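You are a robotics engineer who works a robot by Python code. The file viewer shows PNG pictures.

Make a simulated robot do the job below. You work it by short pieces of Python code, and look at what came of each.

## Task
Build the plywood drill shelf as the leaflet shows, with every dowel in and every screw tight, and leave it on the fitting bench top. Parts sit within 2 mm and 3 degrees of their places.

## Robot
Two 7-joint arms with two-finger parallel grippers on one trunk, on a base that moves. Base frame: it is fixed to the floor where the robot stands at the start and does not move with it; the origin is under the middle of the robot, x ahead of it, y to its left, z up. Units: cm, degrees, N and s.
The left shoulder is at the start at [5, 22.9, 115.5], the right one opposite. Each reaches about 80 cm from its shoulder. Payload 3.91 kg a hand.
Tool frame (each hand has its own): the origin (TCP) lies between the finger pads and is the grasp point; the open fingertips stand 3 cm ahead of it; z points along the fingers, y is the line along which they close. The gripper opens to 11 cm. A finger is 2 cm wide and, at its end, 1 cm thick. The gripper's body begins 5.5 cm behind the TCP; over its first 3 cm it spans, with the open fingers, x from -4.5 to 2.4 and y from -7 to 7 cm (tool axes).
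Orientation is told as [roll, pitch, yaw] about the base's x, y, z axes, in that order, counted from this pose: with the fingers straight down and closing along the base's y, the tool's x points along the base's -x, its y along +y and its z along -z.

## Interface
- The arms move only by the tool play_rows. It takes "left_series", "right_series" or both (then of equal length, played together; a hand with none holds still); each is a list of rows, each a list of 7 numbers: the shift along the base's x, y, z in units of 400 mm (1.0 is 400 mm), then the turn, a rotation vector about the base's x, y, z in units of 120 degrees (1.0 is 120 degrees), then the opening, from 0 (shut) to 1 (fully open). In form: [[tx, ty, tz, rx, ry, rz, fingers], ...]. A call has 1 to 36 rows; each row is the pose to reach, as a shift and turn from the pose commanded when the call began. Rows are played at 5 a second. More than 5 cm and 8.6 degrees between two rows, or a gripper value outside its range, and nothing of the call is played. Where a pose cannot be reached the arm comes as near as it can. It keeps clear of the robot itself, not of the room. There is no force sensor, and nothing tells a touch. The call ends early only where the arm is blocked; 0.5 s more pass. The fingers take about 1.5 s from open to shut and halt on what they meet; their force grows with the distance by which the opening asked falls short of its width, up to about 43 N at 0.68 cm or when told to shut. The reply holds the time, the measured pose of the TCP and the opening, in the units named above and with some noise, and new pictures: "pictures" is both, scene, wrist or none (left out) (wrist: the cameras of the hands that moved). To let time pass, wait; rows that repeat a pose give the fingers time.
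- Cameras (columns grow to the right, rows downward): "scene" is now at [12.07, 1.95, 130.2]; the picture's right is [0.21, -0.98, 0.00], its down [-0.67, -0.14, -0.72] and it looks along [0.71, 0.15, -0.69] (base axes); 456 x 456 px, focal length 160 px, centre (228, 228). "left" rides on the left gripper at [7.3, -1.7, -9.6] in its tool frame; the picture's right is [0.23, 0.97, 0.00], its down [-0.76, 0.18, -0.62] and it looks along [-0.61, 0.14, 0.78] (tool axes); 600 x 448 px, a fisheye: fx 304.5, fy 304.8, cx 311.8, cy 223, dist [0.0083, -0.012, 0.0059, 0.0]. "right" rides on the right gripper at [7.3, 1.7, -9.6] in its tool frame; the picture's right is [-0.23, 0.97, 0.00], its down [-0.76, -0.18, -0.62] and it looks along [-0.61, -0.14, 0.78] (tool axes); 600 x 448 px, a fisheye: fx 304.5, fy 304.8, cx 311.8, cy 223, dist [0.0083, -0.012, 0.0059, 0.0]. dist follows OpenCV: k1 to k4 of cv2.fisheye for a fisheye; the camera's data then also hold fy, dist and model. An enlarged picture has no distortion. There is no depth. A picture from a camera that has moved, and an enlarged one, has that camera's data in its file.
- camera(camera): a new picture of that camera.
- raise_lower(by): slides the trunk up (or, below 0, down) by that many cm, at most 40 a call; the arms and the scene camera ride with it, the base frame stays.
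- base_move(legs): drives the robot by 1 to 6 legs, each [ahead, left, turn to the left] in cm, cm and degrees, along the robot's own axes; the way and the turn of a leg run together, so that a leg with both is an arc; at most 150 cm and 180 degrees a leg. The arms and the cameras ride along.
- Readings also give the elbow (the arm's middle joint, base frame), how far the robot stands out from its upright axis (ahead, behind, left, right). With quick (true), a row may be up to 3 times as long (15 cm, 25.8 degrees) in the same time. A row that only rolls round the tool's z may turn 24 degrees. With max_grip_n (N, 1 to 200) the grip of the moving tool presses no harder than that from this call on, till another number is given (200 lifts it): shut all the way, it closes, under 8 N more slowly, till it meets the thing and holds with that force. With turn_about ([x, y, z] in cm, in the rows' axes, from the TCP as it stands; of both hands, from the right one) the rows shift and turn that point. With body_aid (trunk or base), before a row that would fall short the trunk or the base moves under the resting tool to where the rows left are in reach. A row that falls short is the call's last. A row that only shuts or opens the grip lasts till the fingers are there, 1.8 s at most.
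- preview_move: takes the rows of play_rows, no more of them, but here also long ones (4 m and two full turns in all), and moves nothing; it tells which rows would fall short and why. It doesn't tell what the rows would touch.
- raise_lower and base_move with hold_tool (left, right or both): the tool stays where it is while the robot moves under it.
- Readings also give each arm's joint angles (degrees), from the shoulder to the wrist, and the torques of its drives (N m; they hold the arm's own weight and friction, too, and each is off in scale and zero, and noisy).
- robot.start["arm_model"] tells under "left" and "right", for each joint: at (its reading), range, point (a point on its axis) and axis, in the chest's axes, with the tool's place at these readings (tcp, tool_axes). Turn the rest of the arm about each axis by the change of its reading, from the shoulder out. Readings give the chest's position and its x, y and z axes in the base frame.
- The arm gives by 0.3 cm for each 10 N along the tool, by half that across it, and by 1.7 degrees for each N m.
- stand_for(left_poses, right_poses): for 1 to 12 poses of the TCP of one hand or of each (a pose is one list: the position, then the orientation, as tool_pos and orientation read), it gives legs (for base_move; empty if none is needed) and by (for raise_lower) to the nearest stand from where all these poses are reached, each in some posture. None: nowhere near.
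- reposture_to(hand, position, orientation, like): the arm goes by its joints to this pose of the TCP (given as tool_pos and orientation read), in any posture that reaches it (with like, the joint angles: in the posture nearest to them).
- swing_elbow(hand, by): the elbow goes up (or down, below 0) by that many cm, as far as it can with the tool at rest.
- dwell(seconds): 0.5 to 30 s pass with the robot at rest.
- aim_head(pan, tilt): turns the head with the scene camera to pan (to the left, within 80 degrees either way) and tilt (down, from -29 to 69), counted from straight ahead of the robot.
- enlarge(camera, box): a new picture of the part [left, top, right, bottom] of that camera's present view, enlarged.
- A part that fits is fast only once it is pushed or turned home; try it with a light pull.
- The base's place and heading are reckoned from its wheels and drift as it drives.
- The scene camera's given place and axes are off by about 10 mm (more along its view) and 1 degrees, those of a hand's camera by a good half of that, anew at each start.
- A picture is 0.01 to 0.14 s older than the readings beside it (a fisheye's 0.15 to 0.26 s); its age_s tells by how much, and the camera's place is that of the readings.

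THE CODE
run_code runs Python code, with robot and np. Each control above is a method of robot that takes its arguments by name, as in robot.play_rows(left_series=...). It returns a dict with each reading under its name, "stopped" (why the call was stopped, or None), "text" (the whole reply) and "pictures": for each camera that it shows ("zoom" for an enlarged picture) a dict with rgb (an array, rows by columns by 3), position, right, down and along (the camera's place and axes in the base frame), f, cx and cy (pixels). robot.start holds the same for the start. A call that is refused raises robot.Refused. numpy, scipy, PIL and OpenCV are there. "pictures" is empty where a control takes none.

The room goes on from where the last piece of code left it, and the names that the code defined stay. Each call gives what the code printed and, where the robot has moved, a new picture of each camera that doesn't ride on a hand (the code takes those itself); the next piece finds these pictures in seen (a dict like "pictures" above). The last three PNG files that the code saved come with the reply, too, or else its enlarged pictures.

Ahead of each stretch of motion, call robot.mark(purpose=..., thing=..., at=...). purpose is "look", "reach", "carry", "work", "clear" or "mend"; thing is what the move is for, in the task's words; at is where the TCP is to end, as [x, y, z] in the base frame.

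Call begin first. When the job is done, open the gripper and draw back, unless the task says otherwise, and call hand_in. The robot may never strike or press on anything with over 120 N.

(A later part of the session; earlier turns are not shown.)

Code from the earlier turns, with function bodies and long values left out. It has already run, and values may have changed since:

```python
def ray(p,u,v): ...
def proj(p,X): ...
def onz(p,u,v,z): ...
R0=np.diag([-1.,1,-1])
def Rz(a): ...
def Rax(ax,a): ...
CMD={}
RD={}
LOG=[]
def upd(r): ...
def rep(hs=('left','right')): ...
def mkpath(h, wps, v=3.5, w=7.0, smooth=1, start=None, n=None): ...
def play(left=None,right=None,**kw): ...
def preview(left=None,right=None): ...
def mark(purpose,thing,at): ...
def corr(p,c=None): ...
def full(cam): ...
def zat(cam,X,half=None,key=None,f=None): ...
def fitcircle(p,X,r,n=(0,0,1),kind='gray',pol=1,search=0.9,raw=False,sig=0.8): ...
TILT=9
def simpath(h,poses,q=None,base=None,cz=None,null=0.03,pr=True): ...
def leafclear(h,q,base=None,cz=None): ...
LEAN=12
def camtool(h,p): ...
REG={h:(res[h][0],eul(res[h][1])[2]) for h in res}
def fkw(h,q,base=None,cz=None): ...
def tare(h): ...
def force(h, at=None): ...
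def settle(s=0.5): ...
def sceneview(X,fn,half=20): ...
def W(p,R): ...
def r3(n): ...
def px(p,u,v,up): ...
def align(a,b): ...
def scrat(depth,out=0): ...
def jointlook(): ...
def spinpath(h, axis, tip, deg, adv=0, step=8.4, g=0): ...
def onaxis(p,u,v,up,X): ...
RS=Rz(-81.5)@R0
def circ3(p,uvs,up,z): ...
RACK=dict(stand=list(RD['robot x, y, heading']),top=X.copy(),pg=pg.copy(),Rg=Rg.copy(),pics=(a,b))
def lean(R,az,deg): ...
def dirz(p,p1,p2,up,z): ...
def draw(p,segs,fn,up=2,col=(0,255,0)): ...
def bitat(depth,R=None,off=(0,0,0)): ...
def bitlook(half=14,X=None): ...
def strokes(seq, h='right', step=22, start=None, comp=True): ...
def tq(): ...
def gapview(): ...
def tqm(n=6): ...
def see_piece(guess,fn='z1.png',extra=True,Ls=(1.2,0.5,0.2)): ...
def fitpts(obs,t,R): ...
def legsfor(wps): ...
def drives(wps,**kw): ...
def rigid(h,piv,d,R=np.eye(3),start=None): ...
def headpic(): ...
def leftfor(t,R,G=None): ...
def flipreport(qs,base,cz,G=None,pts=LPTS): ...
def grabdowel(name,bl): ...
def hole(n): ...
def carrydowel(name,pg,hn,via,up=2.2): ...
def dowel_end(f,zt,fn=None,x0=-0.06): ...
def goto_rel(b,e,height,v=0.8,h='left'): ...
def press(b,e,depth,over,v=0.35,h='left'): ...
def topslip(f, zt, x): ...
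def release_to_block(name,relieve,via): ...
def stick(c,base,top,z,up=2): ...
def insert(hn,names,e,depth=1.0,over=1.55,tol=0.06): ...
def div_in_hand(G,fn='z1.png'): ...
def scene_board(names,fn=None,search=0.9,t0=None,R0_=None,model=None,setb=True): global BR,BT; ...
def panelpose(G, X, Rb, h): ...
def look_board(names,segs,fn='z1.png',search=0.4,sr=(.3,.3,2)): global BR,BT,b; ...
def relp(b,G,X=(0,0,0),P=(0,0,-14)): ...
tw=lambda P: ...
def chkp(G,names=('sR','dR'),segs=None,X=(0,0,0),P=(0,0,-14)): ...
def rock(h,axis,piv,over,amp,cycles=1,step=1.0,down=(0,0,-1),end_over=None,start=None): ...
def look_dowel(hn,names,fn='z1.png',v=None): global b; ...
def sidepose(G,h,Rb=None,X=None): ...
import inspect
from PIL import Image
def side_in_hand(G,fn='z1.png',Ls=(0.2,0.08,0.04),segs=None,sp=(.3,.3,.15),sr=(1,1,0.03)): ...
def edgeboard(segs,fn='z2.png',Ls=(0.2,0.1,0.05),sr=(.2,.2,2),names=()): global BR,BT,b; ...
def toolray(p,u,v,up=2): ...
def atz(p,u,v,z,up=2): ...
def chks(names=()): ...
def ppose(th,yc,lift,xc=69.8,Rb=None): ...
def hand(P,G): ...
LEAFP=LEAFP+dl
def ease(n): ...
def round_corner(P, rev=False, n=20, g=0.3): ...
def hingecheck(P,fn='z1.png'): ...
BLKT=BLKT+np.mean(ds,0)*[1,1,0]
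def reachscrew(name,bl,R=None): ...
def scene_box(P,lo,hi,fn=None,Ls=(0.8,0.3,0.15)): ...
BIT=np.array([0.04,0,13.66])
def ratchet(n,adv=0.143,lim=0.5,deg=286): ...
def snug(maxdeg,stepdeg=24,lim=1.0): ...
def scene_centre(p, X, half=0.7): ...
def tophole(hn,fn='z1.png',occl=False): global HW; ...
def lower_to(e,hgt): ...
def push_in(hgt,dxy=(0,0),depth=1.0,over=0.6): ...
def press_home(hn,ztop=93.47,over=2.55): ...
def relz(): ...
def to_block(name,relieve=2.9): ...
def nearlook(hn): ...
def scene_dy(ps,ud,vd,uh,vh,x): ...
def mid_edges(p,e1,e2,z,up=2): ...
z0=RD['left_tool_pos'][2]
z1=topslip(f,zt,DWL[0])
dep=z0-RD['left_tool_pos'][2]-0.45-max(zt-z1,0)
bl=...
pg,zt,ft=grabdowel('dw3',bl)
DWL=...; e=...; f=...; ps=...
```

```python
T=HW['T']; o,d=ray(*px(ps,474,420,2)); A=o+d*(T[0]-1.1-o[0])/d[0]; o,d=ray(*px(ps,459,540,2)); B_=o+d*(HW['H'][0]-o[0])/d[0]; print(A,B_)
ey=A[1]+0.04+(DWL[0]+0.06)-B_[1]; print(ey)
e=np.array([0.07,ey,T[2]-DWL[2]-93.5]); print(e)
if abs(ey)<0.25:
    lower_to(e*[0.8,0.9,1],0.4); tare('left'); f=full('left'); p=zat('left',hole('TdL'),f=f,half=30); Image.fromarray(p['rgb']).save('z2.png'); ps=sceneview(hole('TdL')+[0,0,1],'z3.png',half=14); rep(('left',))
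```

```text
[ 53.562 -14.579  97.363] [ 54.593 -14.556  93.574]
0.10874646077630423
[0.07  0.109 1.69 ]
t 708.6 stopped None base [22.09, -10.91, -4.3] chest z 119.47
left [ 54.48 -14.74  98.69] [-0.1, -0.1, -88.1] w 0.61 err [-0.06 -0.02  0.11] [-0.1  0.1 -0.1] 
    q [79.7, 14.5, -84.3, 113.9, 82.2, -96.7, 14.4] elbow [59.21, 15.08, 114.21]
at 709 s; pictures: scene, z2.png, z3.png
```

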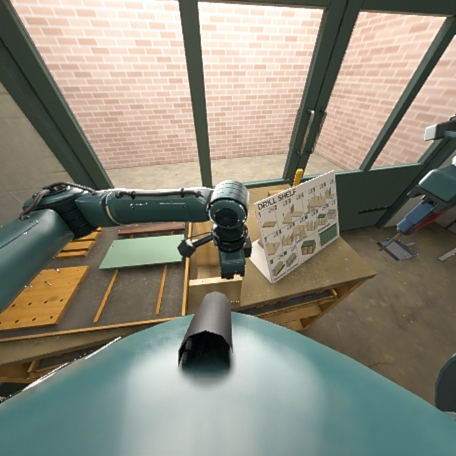

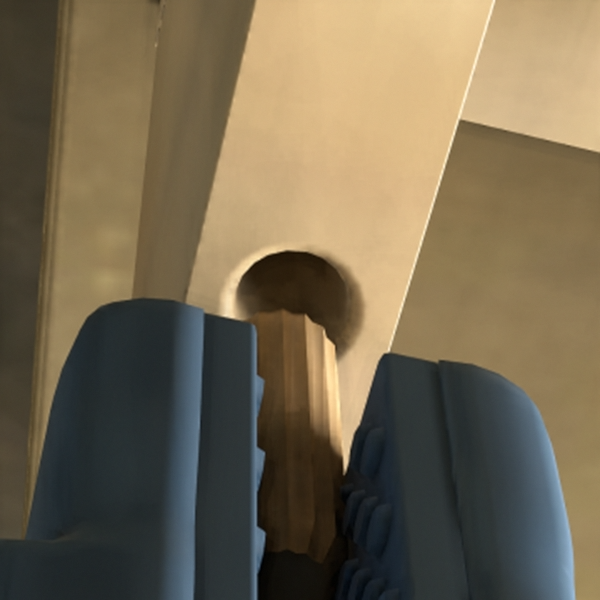

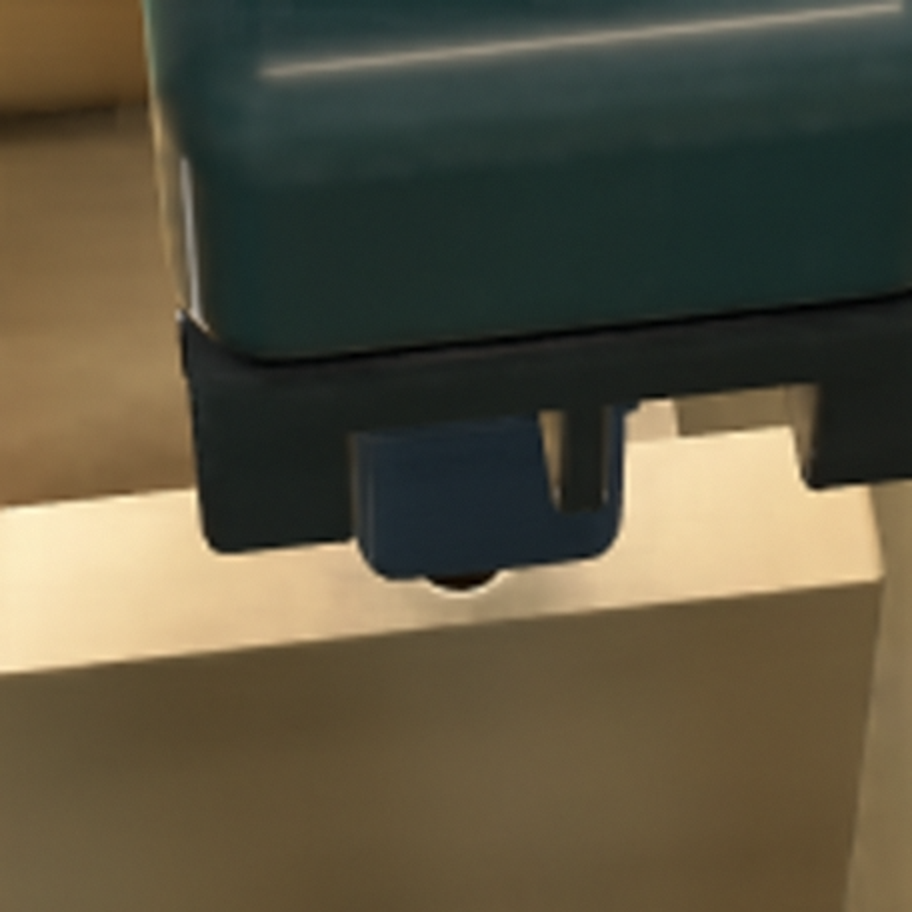

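```python
z0=RD['left_tool_pos'][2]; f=push_in(0.55,(0.08,0.02)); z1=topslip(f,zt,DWL[0]); dep=z0-RD['left_tool_pos'][2]-0.55-max(zt-z1,0); print('depth',dep)
if dep>0.6:
    zt=min(zt,z1); press_home('TdL',ztop=93.47,over=2.8)
f=full('left'); Image.fromarray(f['rgb']).save('z1.png'); print(RACK.keys()); print({k:v for k,v in RACK.items() if not isinstance(v,dict)}); print(RS)
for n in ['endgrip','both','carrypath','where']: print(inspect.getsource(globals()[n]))
print(REG,TILT,LEAN)
```

```text
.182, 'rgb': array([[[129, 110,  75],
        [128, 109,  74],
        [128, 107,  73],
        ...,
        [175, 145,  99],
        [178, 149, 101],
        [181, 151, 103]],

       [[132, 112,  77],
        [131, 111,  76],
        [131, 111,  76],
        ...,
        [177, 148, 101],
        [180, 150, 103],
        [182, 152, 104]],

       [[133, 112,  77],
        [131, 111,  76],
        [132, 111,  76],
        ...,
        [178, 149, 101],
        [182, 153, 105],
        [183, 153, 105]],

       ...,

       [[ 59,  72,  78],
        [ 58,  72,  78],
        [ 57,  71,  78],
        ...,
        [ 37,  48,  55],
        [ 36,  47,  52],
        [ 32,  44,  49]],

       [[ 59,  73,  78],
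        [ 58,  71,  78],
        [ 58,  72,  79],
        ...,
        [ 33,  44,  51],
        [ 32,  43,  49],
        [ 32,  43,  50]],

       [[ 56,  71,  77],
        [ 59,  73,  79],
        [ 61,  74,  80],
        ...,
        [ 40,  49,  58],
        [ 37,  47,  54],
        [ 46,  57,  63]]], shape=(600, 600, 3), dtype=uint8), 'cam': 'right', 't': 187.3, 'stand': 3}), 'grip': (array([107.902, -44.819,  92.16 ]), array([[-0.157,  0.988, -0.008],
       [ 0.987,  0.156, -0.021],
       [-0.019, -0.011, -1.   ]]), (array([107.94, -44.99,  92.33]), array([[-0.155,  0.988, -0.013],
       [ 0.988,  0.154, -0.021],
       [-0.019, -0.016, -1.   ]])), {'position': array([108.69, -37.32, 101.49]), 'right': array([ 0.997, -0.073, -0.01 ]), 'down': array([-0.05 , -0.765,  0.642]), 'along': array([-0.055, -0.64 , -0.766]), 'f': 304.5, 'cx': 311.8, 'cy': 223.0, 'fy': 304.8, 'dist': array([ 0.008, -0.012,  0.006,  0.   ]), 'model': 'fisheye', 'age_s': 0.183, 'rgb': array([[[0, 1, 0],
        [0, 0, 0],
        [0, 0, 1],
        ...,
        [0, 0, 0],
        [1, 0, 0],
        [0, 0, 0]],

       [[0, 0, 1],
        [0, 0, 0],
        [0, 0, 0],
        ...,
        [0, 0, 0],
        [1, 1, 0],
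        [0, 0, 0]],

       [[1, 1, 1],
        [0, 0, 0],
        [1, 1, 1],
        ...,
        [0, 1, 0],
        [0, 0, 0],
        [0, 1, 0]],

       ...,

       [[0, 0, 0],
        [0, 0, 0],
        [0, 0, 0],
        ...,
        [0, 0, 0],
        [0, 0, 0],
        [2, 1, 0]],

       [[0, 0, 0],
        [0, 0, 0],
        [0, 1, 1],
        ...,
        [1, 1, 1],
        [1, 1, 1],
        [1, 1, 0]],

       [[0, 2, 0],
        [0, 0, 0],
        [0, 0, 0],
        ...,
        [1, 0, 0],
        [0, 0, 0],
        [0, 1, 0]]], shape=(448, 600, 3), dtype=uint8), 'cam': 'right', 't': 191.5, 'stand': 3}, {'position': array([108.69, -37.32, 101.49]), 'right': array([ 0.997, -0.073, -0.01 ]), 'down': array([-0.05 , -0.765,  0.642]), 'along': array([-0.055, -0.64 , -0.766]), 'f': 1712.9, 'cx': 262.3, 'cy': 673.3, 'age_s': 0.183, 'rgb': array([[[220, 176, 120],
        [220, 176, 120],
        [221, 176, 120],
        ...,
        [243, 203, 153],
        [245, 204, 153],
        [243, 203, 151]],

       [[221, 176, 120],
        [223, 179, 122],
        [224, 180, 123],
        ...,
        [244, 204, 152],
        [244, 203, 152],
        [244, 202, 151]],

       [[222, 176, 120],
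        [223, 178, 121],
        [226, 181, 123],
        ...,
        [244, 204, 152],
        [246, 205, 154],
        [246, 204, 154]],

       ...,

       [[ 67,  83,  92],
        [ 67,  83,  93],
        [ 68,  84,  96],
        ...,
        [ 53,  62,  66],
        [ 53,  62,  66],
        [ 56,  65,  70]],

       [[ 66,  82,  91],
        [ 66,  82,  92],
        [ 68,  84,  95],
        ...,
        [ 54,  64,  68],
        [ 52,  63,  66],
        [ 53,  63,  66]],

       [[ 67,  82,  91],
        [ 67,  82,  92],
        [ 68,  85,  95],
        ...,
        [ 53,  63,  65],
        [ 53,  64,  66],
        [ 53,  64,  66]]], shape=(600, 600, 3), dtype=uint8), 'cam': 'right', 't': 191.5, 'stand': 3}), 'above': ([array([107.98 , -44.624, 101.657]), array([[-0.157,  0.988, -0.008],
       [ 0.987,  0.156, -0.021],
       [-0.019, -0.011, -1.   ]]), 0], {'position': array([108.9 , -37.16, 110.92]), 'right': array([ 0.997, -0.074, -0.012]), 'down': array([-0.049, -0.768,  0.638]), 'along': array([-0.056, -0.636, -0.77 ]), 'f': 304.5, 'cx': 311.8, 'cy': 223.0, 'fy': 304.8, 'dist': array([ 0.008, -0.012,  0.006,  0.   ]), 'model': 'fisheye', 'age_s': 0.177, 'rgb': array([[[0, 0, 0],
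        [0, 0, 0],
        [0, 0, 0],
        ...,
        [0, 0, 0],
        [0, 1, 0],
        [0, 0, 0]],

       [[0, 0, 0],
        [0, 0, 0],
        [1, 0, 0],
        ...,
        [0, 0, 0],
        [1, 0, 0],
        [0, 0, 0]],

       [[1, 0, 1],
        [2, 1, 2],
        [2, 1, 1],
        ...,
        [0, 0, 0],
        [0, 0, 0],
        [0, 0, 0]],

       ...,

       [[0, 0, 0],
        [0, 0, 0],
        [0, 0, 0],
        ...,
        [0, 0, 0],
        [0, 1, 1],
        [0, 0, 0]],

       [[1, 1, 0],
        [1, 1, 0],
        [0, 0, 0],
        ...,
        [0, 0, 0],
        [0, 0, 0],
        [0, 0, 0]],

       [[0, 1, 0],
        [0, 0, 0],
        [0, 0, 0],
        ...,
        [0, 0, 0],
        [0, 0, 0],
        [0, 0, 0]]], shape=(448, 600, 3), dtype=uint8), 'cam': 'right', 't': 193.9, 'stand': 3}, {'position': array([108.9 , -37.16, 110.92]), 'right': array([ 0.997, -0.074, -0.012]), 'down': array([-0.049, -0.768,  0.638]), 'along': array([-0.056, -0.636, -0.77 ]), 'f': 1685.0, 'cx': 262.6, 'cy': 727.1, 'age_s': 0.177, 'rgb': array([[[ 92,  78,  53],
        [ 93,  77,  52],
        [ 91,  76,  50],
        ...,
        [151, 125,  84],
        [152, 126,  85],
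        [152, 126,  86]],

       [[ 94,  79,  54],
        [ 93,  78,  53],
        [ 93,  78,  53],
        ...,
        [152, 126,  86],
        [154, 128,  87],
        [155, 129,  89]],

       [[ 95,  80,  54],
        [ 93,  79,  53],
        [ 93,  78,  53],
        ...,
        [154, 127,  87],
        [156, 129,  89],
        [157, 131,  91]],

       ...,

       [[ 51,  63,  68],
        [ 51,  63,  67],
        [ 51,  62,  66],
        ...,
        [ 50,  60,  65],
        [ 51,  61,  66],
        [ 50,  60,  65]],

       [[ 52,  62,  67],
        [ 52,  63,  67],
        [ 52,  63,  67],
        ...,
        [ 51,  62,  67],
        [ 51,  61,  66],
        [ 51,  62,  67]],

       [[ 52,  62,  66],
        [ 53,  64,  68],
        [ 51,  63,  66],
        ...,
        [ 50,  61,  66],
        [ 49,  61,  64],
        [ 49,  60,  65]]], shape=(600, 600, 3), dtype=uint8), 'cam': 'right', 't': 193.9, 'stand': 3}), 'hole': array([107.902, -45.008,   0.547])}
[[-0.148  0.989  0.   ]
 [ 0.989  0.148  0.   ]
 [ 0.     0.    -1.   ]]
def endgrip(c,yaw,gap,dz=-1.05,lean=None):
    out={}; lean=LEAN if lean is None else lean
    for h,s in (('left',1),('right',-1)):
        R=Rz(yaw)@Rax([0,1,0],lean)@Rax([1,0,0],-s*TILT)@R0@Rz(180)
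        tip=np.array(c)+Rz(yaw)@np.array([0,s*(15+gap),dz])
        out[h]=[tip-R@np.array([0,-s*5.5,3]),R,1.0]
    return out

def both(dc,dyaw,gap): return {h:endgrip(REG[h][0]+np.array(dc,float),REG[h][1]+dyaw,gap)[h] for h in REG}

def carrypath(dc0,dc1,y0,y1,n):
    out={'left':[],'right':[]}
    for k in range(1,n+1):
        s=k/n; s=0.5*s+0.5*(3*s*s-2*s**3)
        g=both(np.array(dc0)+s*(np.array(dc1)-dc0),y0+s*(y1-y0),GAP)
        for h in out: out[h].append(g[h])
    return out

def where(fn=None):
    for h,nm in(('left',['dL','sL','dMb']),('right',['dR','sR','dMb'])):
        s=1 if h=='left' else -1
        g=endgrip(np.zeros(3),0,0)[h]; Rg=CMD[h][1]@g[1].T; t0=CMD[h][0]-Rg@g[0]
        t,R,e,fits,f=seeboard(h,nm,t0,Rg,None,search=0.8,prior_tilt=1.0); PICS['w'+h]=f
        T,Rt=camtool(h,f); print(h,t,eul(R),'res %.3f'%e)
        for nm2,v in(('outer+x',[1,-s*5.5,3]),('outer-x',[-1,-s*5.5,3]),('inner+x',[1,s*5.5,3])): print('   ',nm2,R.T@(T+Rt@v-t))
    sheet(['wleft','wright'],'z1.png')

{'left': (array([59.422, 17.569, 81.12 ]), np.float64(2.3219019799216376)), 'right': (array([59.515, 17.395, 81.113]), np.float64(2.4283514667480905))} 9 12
at 716 s; pictures: scene, z1.png
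```

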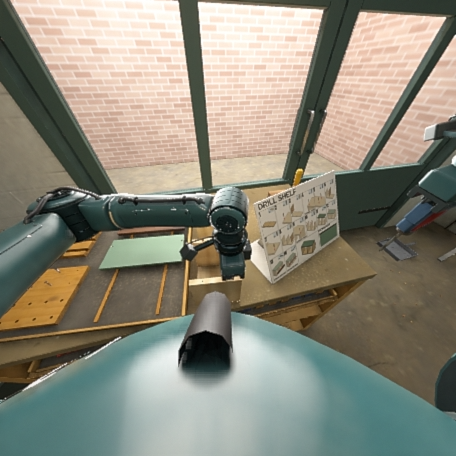

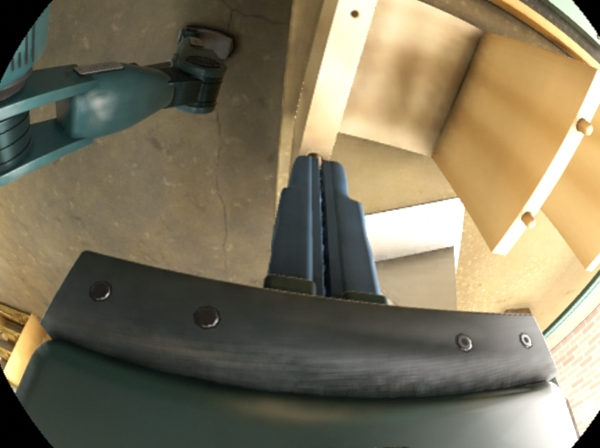

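```python
rep(('left',)); print(force('left'),dep,zt,z1,CMD['left'][0],CMD['left'][2])
f=full('left'); p=zat('left',hole('TdL'),f=f,half=30); Image.fromarray(p['rgb']).save('z2.png')
```

```text
t 716.2 stopped None base [22.09, -10.91, -4.3] chest z 119.48
left [ 54.86 -14.92  97.31] [0.7, -0.5, -88.2] w 0.01 err [ 0.23 -0.04 -0.02] [0. 0. 0.] 
    q [78.2, 14.6, -85.3, 113.6, 79.3, -95.8, 13.8] elbow [58.94, 14.66, 113.59]
[ 0.3   -0.898 -5.532] 1.3479177356010965 1.4476595757653472 1.4476595757653472 [ 54.63 -14.88  97.33] 0
at 716 s; pictures: z2.png
```

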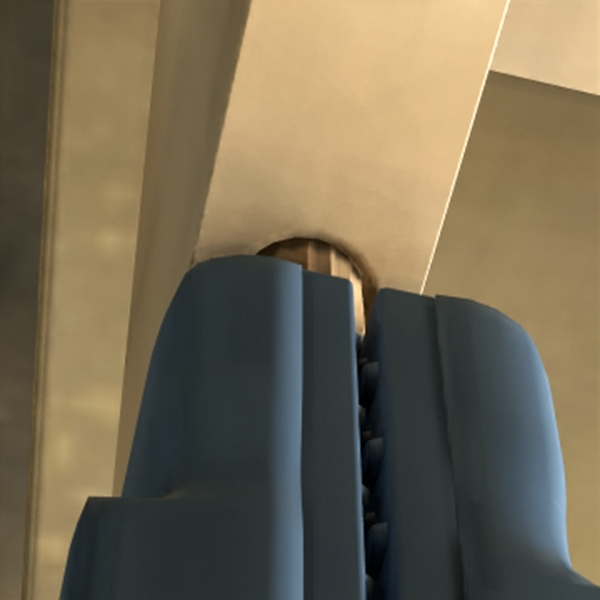

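```python
for l in LOG[-4:]: print({k:l[k] for k in ('time','stopped','left_tool_pos') if k in l})
p0=CMD['left'][0]; mark('clear','dowel',p0+[0,14,6])
play(left=mkpath('left',[(p0+[0,0,2.0],None,0,1.5),(p0+[0,14,6],None,0.2)],v=4)); settle()
pd=sceneview(hole('TdL')+[0,0,0.5],'z3.png',half=8); scene_board(['TsL','TsR'],fn=None,search=0.6,setb=False) if False else None
sceneview(np.array([69,-11,88]),'z2.png',half=50); rep(('left',))
```

```text
{'time': 710.5, 'stopped': None, 'left_tool_pos': [54.63, -14.66, 96.88]}
{'time': 711.0, 'stopped': None, 'left_tool_pos': [54.61, -14.61, 96.63]}
{'time': 715.7, 'stopped': 'stopped in row 16 (left hand): the arm was blocked; the commanded pose is now the measured one', 'left_tool_pos': [54.63, -14.88, 97.33]}
{'time': 716.2, 'stopped': None, 'left_tool_pos': [54.86, -14.92, 97.31]}
t 718.5 stopped None base [22.09, -10.91, -4.3] chest z 119.49
left [ 54.83  -0.86 103.13] [0.6, -0.5, -88.2] w 2.21 err [ 0.2   0.02 -0.2 ] [-0.   0.1 -0. ] 
    q [81.3, 42.3, -75.2, 131.6, 90.5, -100.4, 4.4] elbow [53.87, 28.82, 116.57]
at 718 s; pictures: scene, z3.png, z2.png
```

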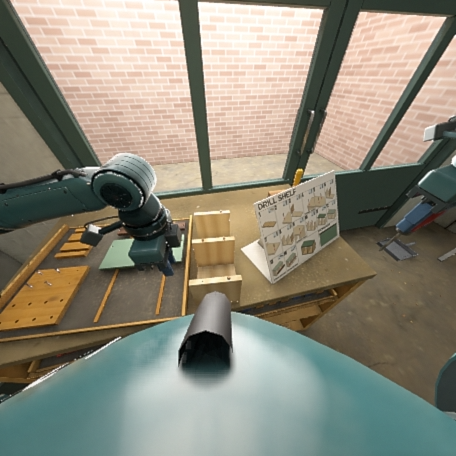

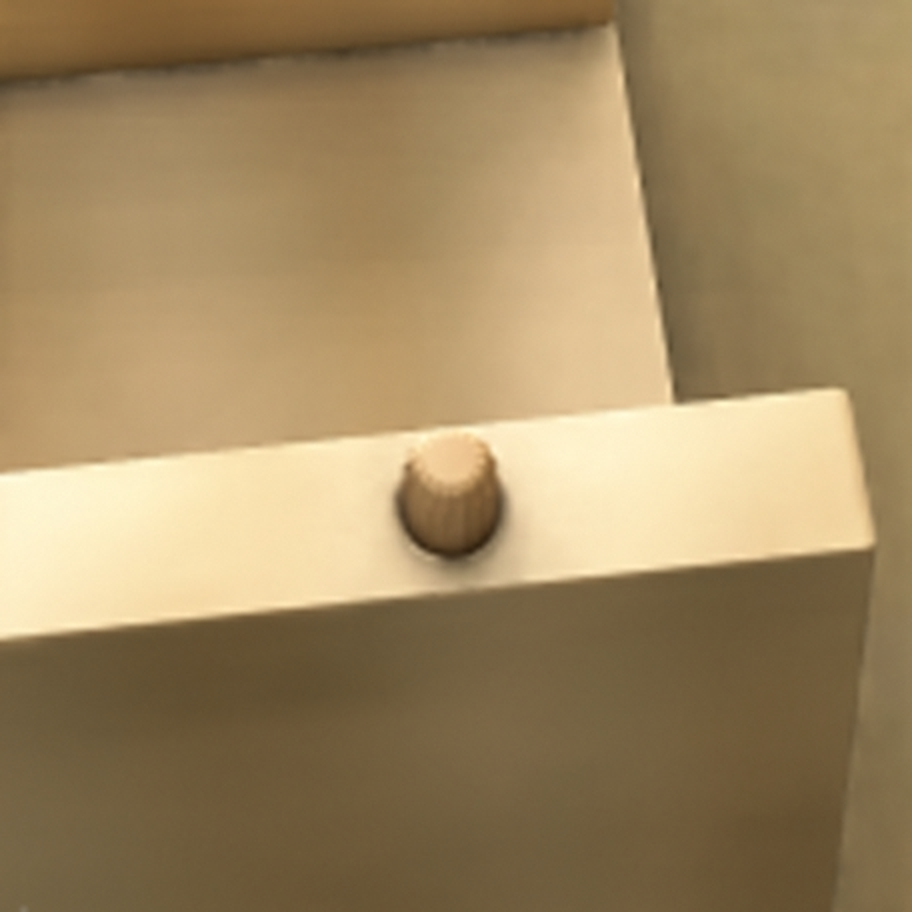

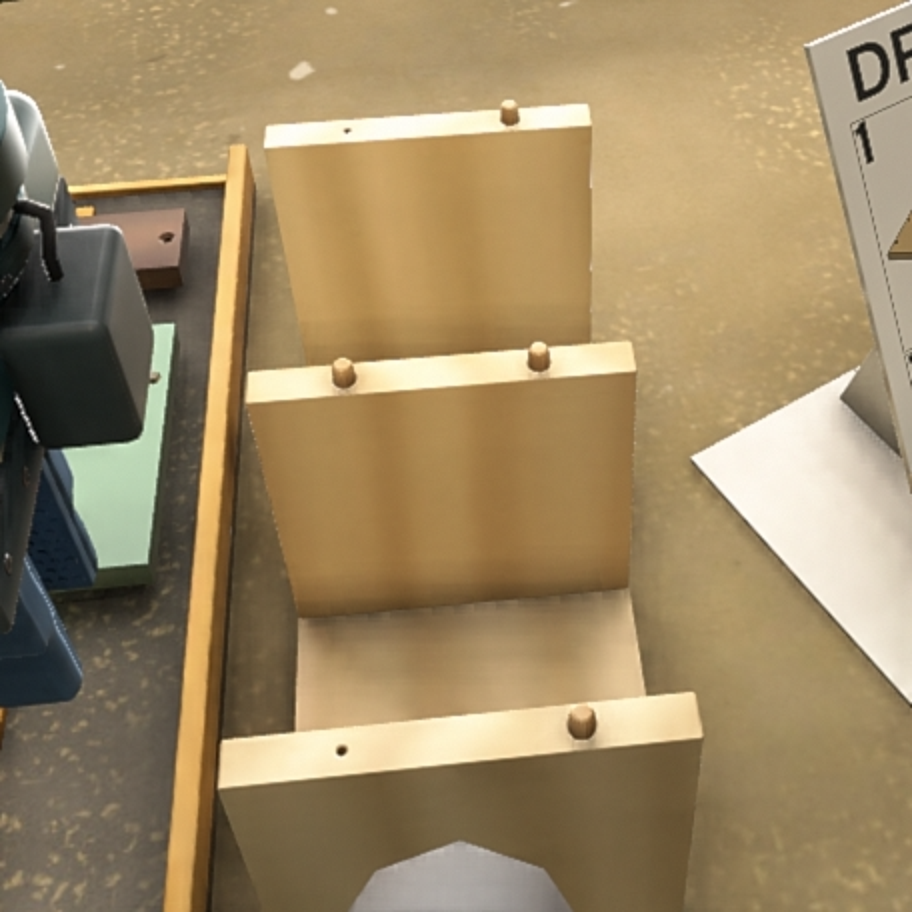

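```python
A1,B1=onz(*px(pd,451,426,2),93.45),onz(*px(pd,451,590,2),93.45); xm=(A1[0]+B1[0])/2; o,d=ray(*px(pd,450,461,2)); print('near dowel out',(o+d*(xm-o[0])/d[0])[2]-93.48)
def short(v):
    if isinstance(v,dict): return 'pic' if 'rgb' in v else {k:short(x) for k,x in v.items()}
    if isinstance(v,(list,tuple)): return [short(x) for x in v]
    return np.round(v,2).tolist() if isinstance(v,np.ndarray) else v
print(short(RACK))
Image.fromarray(np.hstack([RACK['above'][2]['rgb'],RACK['grip'][4]['rgb']])).save('z1.png'); Image.fromarray(np.hstack([RACK['above'][1]['rgb'],RACK['grip'][3]['rgb']])).save('z2.png')
f=full('left'); Image.fromarray(f['rgb']).save('z3.png')
```

```text
near dowel out 0.7389345651605908
{'stand': [26.4, -46.34, 62.3], 'top': [108.02, -44.82, 97.49], 'pg': [107.89, -44.76, 92.29], 'Rg': [[-0.16, 0.99, -0.01], [0.99, 0.16, -0.02], [-0.02, -0.01, -1.0]], 'pics': ['pic', 'pic'], 'grip': [[107.9, -44.82, 92.16], [[-0.16, 0.99, -0.01], [0.99, 0.16, -0.02], [-0.02, -0.01, -1.0]], [[107.94, -44.99, 92.33], [[-0.15, 0.99, -0.01], [0.99, 0.15, -0.02], [-0.02, -0.02, -1.0]]], 'pic', 'pic'], 'above': [[[107.98, -44.62, 101.66], [[-0.16, 0.99, -0.01], [0.99, 0.16, -0.02], [-0.02, -0.01, -1.0]], 0], 'pic', 'pic'], 'hole': [107.9, -45.01, 0.55]}
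at 718 s; pictures: z1.png, z2.png, z3.png
```

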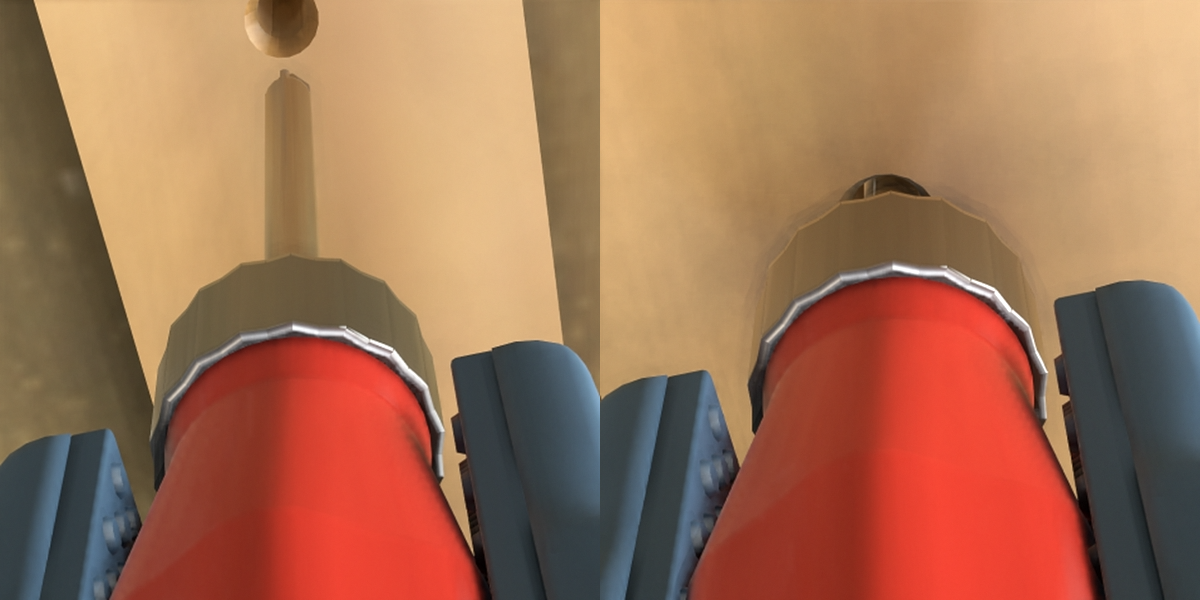

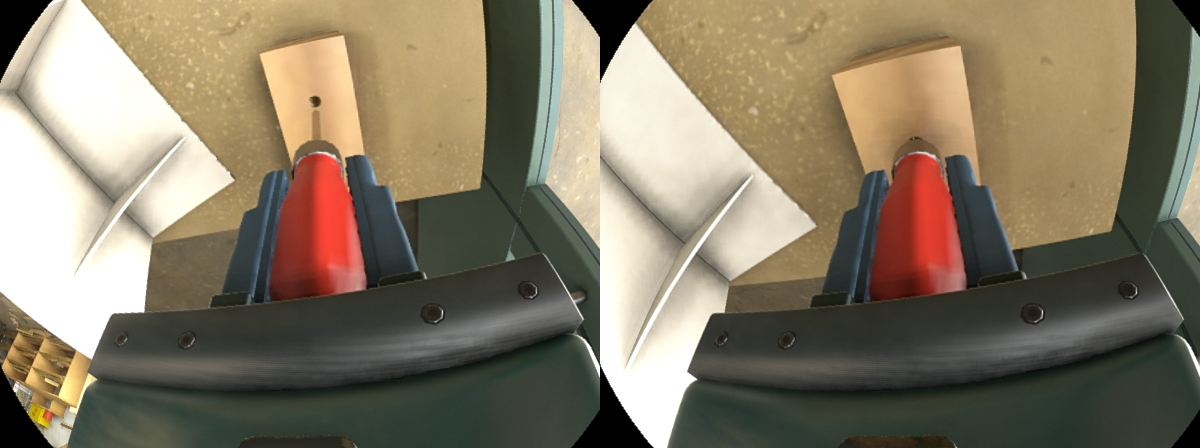

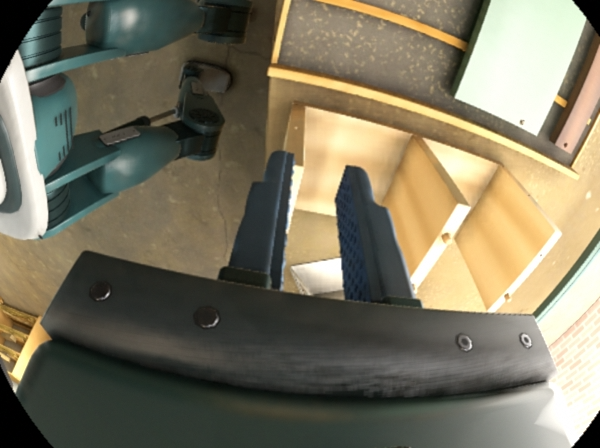

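```python
ST=(26.3,-46.3,62.3); CZ=RD['chest position'][2]
def leanto(R,az,deg): # tip the fingers toward azimuth az
    return Rax([np.sin(np.radians(az)),-np.cos(np.radians(az)),0],deg)@R
print(leanto(R0,0,15)[:,2])
HIGH=(np.array([36,-36,4.0]),leanto(Rz(-150)@R0,-35,20))
ph,Rh=W(*HIGH); pr=mkpath('right',[(ph,Rh,0)],v=3.5,w=7); o=simpath('right',pr); print(preview(right=pr)); qh=o[-1][0]
ph2,Rh2=fkw('right',qh,ST,CZ); print(ph2,ph2+Rh2@BIT)
RG=RACK['Rg']; RG=Rz(-81)@R0
hvR=np.array([107.9,-45.0,85+13.66+3.5])
pr2=mkpath('right',[(np.array([92,-40,121.5]),leanto(Rz(-84)@R0,-5,14),0),(hvR+[-3,1,7],leanto(RG,0,4),0),(hvR,RG,0,2.0)],v=4,w=7,start=[ph2,Rh2,0])
o=simpath('right',pr2+[[np.array([107.9,-45,92.2]),RG,0]],q=qh,base=ST,cz=CZ); print([round(float(leafclear('right',x[0],ST,CZ)),1) for x in o]); print([round(float(np.linalg.norm(LEAFP-(x[0]+x[1]@BIT),axis=1).min()),1) for x in pr2])
legs,tr=legsfor([ST]); print([round(float(np.linalg.norm(LEAFP-(lambda a:a[0]+a[1]@BIT)(fkw('right',qh,b_,CZ)),axis=1).min()),1) for b_ in tr[::2]],[round((50.6-0.146*b_[1]-b_[0])*.99,1) for b_ in tr[::2]])
```

```text
[ 0.259  0.    -0.966]
right [ 53.7 -50.5 115.2] [115.  81. -87. 125. -84. 110.  24.] e 0.00 0.0 elbow [ 29. -65. 122.]
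right [ 54.3 -50.1 118.5] [114.  78. -79. 122. -83. 114.  20.] e 0.00 0.0 elbow [ 31. -65. 123.]
right [ 55.  -49.7 121.8] [122.  75. -83. 119. -82. 115.  15.] e 0.21 0.6 elbow [ 32. -64. 125.]
right [ 55.3 -49.5 123.5] [127.  73. -87. 118. -82. 115.  13.] e 0.22 0.7 elbow [ 32. -64. 126.]
every row is in reach
[ 74.847 -30.946 123.509] [ 78.952 -28.609 110.691]
right [ 76.5 -31.8 123.3] [127.  75. -87. 116. -83. 115.   8.] e 0.29 0.9 elbow [ 79. -59. 126.]
right [ 79.9 -33.6 122.9] [130.  78. -91. 112. -85. 115.  -0.] e 0.65 2.0 elbow [ 78. -61. 125.]
right [ 83.2 -35.4 122.5] [131.  81. -94. 107. -89. 115.  -9.] e 1.03 3.1 elbow [ 78. -62. 124.]
right [ 86.5 -37.1 122.1] [132.  82. -96. 102. -92. 115. -17.] e 1.35 4.1 elbow [ 78. -62. 124.]
right [ 89.9 -38.9 121.7] [132.  83. -97.  96. -97. 115. -26.] e 1.54 4.6 elbow [ 78. -63. 123.]
right [ 93.  -40.3 120.5] [ 126.   84.  -93.   90. -100.  115.  -34.] e 1.18 3.5 elbow [ 78. -63. 123.]
right [ 95.7 -41.1 118. ] [ 113.   85.  -82.   85. -102.  115.  -40.] e 0.06 0.2 elbow [ 78. -63. 122.]
right [ 98.3 -42.  115.4] [ 104.   85.  -77.   78. -103.  111.  -46.] e 0.00 0.0 elbow [ 78. -63. 121.]
right [101.  -42.8 112.9] [  98.   83.  -75.   70. -103.  107.  -52.] e 0.00 0.0 elbow [ 78. -62. 121.]
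right [103.7 -43.6 110.3] [  95.   81.  -75.   60. -103.  104.  -59.] e 0.00 0.0 elbow [ 79. -61. 121.]
right [105.3 -44.1 108.2] [  93.   79.  -76.   53. -102.  101.  -64.] e 0.00 0.0 elbow [ 79. -59. 120.]
right [106.  -44.4 106.5] [  92.   77.  -77.   49. -100.   99.  -66.] e 0.00 0.0 elbow [ 79. -59. 120.]
right [106.8 -44.6 104.8] [ 90.  76. -79.  44. -99.  97. -69.] e 0.00 0.0 elbow [ 80. -58. 120.]
right [107.5 -44.9 103. ] [ 89.  73. -80.  38. -97.  95. -73.] e 0.00 0.0 elbow [ 80. -56. 120.]
right [107.9 -45.  102.2] [ 88.  72. -81.  34. -96.  94. -75.] e 0.00 0.0 elbow [ 80. -56. 119.]
right [107.9 -45.   92.2] [ 72.  68. -80.  29. -87.  81. -77.] e 0.00 0.0 elbow [ 80. -54. 116.]
[24.0, 23.7, 23.4, 23.2, 23.0, 22.6, 21.7, 20.9, 19.9, 18.9, 18.1, 17.4, 16.6, 15.9, 15.5, 10.1]
[7.4, 8.1, 9.2, 10.6, 12.0, 13.3, 14.6, 16.3, 18.4, 20.8, 22.5, 23.6, 24.7, 25.9, 26.4]
[23.5, 20.7, 17.9, 15.1, 12.4, 9.9, 7.9, 6.7, 6.3, 6.7] [np.float64(30.8), np.float64(32.6), np.float64(34.0), np.float64(35.0), np.float64(35.5), np.float64(35.6), np.float64(35.3), np.float64(34.5), np.float64(33.3), np.float64(31.7)]
at 718 s; pictures: scene
```

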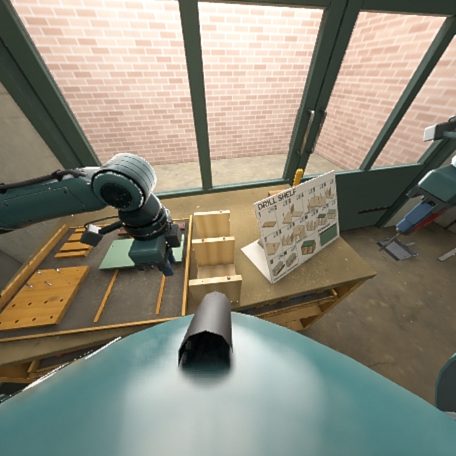

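```python
mark('carry','screwdriver (back to its rack)',[107.9,-45,92.3])
play(right=pr); r=drives([ST]); print(r['stopped']); rep()
p0,Rc,_=CMD['right']
pr2=mkpath('right',[(np.array([91,-38.5,115.5]),leanto(Rz(-84)@R0,-5,12),0),(hvR+[-2,0.8,3],leanto(RG,0,2),0),(hvR,RG,0,2.0)],v=4,w=7)
o=simpath('right',pr2,pr=False); print([round(float(leafclear('right',x[0])),1) for x in o],[round(x[1],1) for x in o]); print([round(float(np.linalg.norm(LEAFP-(x[0]+x[1]@BIT),axis=1).min()),1) for x in pr2]); print(preview(right=pr2))
upd(robot.aim_head(pan=-60,tilt=35)); sceneview(np.array([100,-45,95]),'z1.png',half=70)
```

```text
None
t 723.4 stopped None base [26.03, -46.73, 63.7] chest z 119.6
left [ 29.2  -12.34 103.14] [0.6, -0.6, -20.6] w 2.21 err [0. 0. 0.] [0. 0. 0.] 
    q [81.3, 42.2, -75.2, 131.6, 90.5, -100.4, 4.5] elbow [1.46, -1.7, 116.4]
right [ 74.32 -30.53 123.38] [18.2, 8.4, -85.6] w 2.67 err [0. 0. 0.] [0. 0. 0.] 
    q [133.1, 73.0, -92.9, 118.3, -80.5, 114.0, 13.6] elbow [78.75, -57.84, 127.01]
[23.6, 22.5, 21.8, 21.5, 21.3, 21.1, 20.4, 19.4, 18.3, 17.0, 16.2, 15.6, 15.4] [np.float64(0.2), np.float64(0.4), np.float64(0.4), np.float64(0.3), np.float64(0.0), np.float64(0.0), np.float64(0.0), np.float64(0.0), np.float64(0.0), np.float64(0.0), np.float64(0.0), np.float64(0.0), np.float64(0.0)]
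[6.6, 6.7, 7.5, 9.0, 10.7, 12.7, 15.0, 17.5, 20.0, 22.6, 24.6, 25.8, 26.4]
every row is in reach
at 725 s; pictures: scene, z1.png
```

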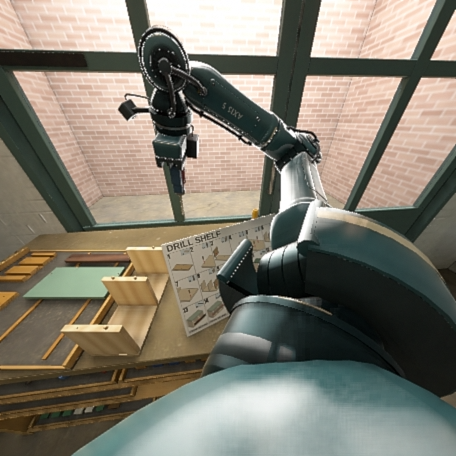

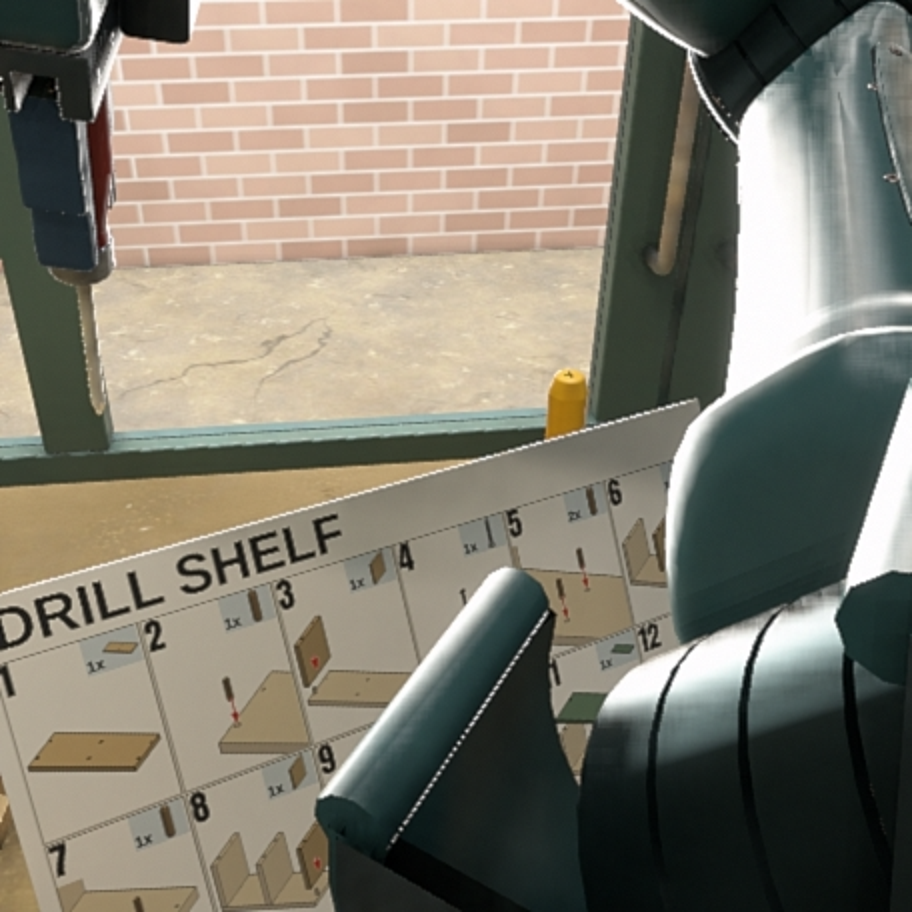

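```python
pv=sceneview(np.array([100,-45,95]),'z1.png',half=70); Yt=onz(*px(pv,569,375,2),97.5); print('yellow',Yt)
dd=np.clip((Yt-[109.3,-53.3,97.5])*[0.5,1,0],-2,2); print(dd); hvR=np.array([107.9,-45.0,85+13.66+3.5])+dd
pr2=mkpath('right',[(np.array([91,-38.5,115.5]),leanto(Rz(-84)@R0,-5,12),0),(hvR+[-2,0.8,3],leanto(RG,0,2),0),(hvR,RG,0,2.0)],v=4,w=7)
tx=preview(right=pr2); print(tx)
if 'every row' in tx:
    play(right=pr2); settle(); rep(('right',)); f=full('right'); Image.fromarray(f['rgb']).save('z2.png'); print('leaf',leafclear('right',np.array(RD['right_joint angles'])))
```

```text
yellow [108.527 -53.421  97.5  ]
[-0.386 -0.121  0.   ]
every row is in reach
t 728.6 stopped None base [26.04, -46.74, 63.8] chest z 119.39
right [107.62 -44.89 102.35] [0.1, 0.2, -81.0] w 2.67 err [0.11 0.23 0.19] [ 0.21 -0.07 -0.  ] 
    q [105.5, 75.2, -110.9, 39.1, -82.8, 89.1, -72.3] elbow [79.9, -56.72, 121.26]
leaf 16.912228049349164
at 729 s; pictures: scene, z1.png, z2.png
```

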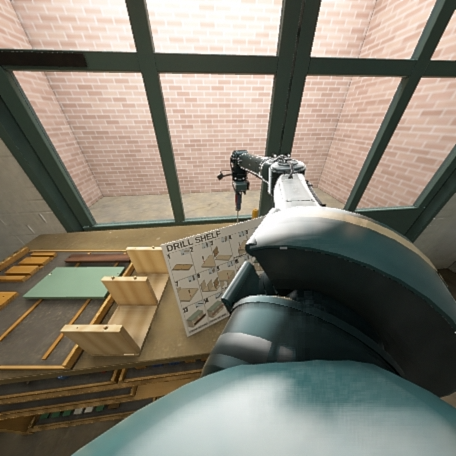

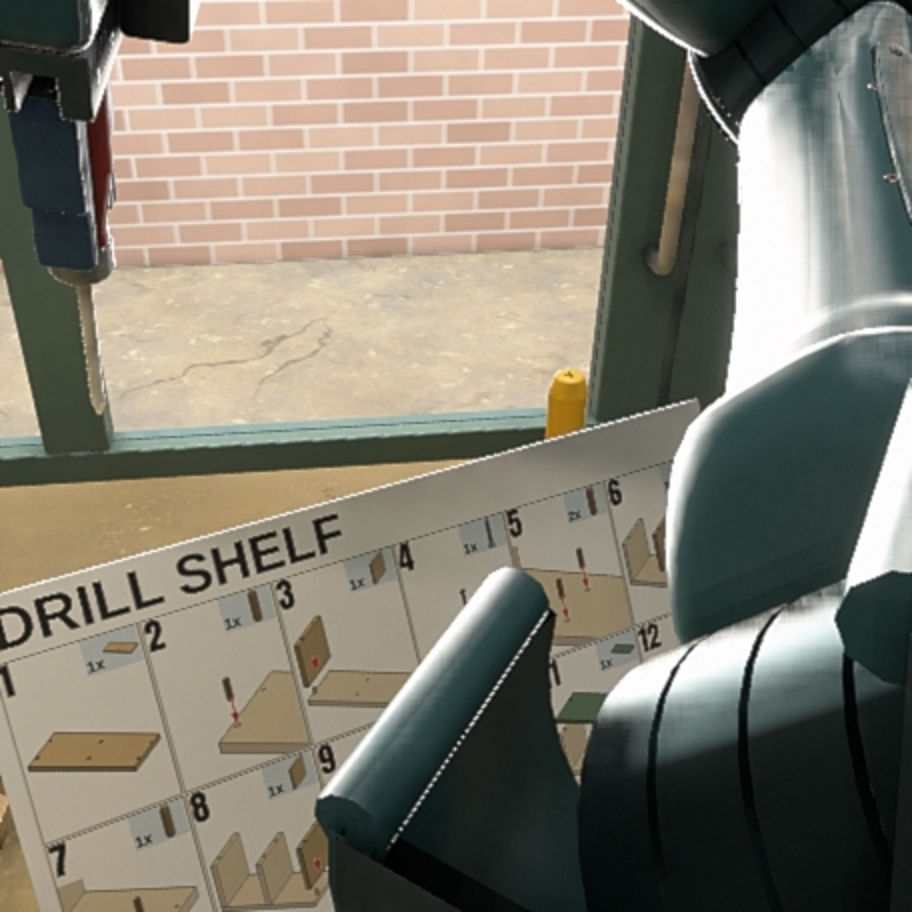

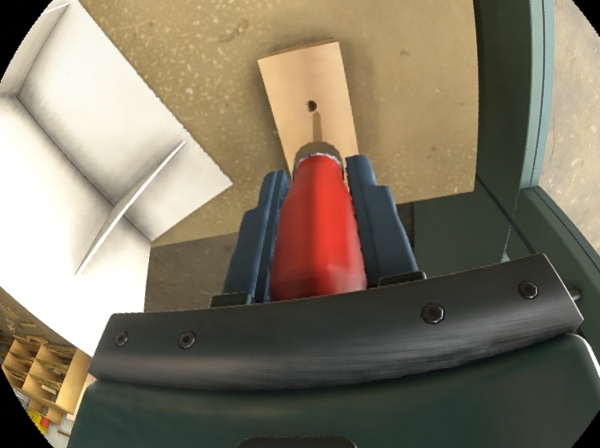

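```python
def rackhole(fn='z1.png',z=85.0):
    f=full('right'); T,Rt=camtool('right',f); X=onz(corr(f),*UVH,z); p=zat('right',X,f=f); ft=fitcircle(p,X,0.547,search=0.4); Image.fromarray(p['rgb']).resize((1200,1200),Image.BICUBIC).save(fn); print('hole',ft['X'].round(2),'r %.3f res %.3f'%(ft['r'],ft['res']),'in tool',(Rt.T@(ft['X']-T)).round(2)); return f,T,Rt,ft,p
UVH=(311.5,105.5); f,T,Rt,ft,p=rackhole()
print([((proj(corr(p),T+Rt@np.array(v))[0]+.5)*2).round(0) for v in [(0.04,0,13.0),(0.34,0,13.0),(0.04,0.3,13.0)]])
```

```text
hole [107.26 -45.47  85.  ] r 0.496 res 0.011 in tool [-0.48 -0.54 17.32]
[array([651., 760.]), array([643., 719.]), array([692., 751.])]
at 729 s; pictures: z1.png
```

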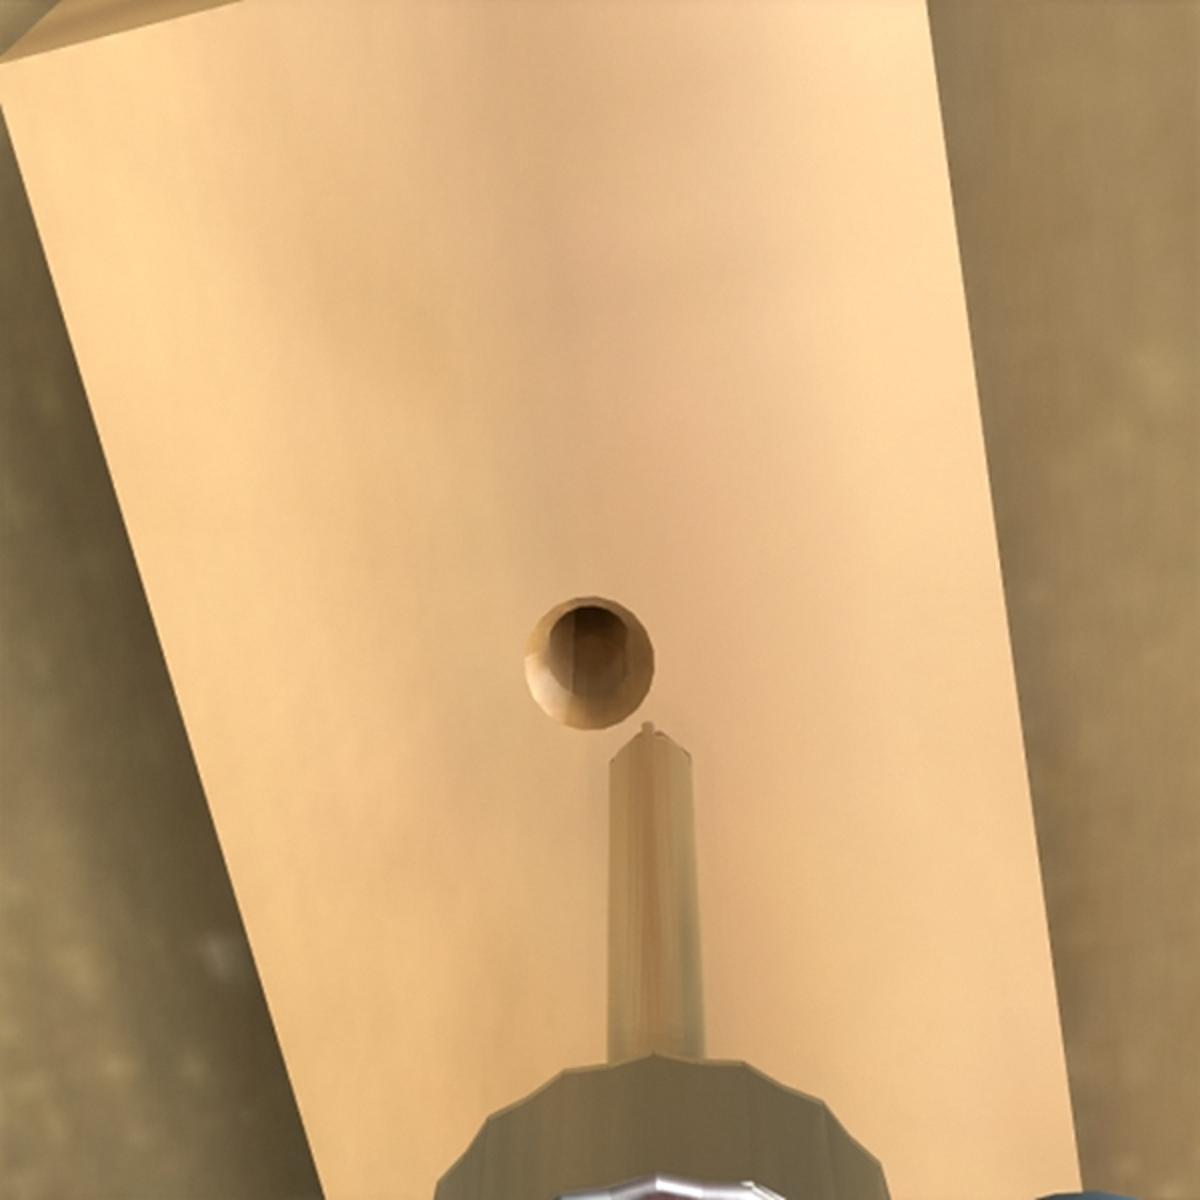

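```python
BIT=np.array([-0.05,0.0,13.62]); Hr=onz(*px(p,590,663,2),85.0); d=Hr+[0,0,0.6]-(T+Rt@BIT); print(Hr,d)
p0=CMD['right'][0]; play(right=mkpath('right',[(p0+d*[1,1,0.6],None,None),(p0+d,None,None,0.6)],v=1.0)); settle(); tare('right')
f=full('right'); T,Rt=camtool('right',f); p=zat('right',T+Rt@BIT,f=f,half=30); Image.fromarray(p['rgb']).resize((1200,1200),Image.BICUBIC).save('z1.png'); print(T, [((proj(corr(p),v)[0]+.5)*2).round(0) for v in [T+Rt@BIT,(T+Rt@BIT)*[1,1,0]+[0,0,85]]])
```

```text
[107.208 -45.431  85.   ] [-0.512 -0.456 -3.104]
[107.214 -45.603  99.112] [array([596., 628.]), array([595., 597.])]
at 731 s; pictures: scene, z1.png
```

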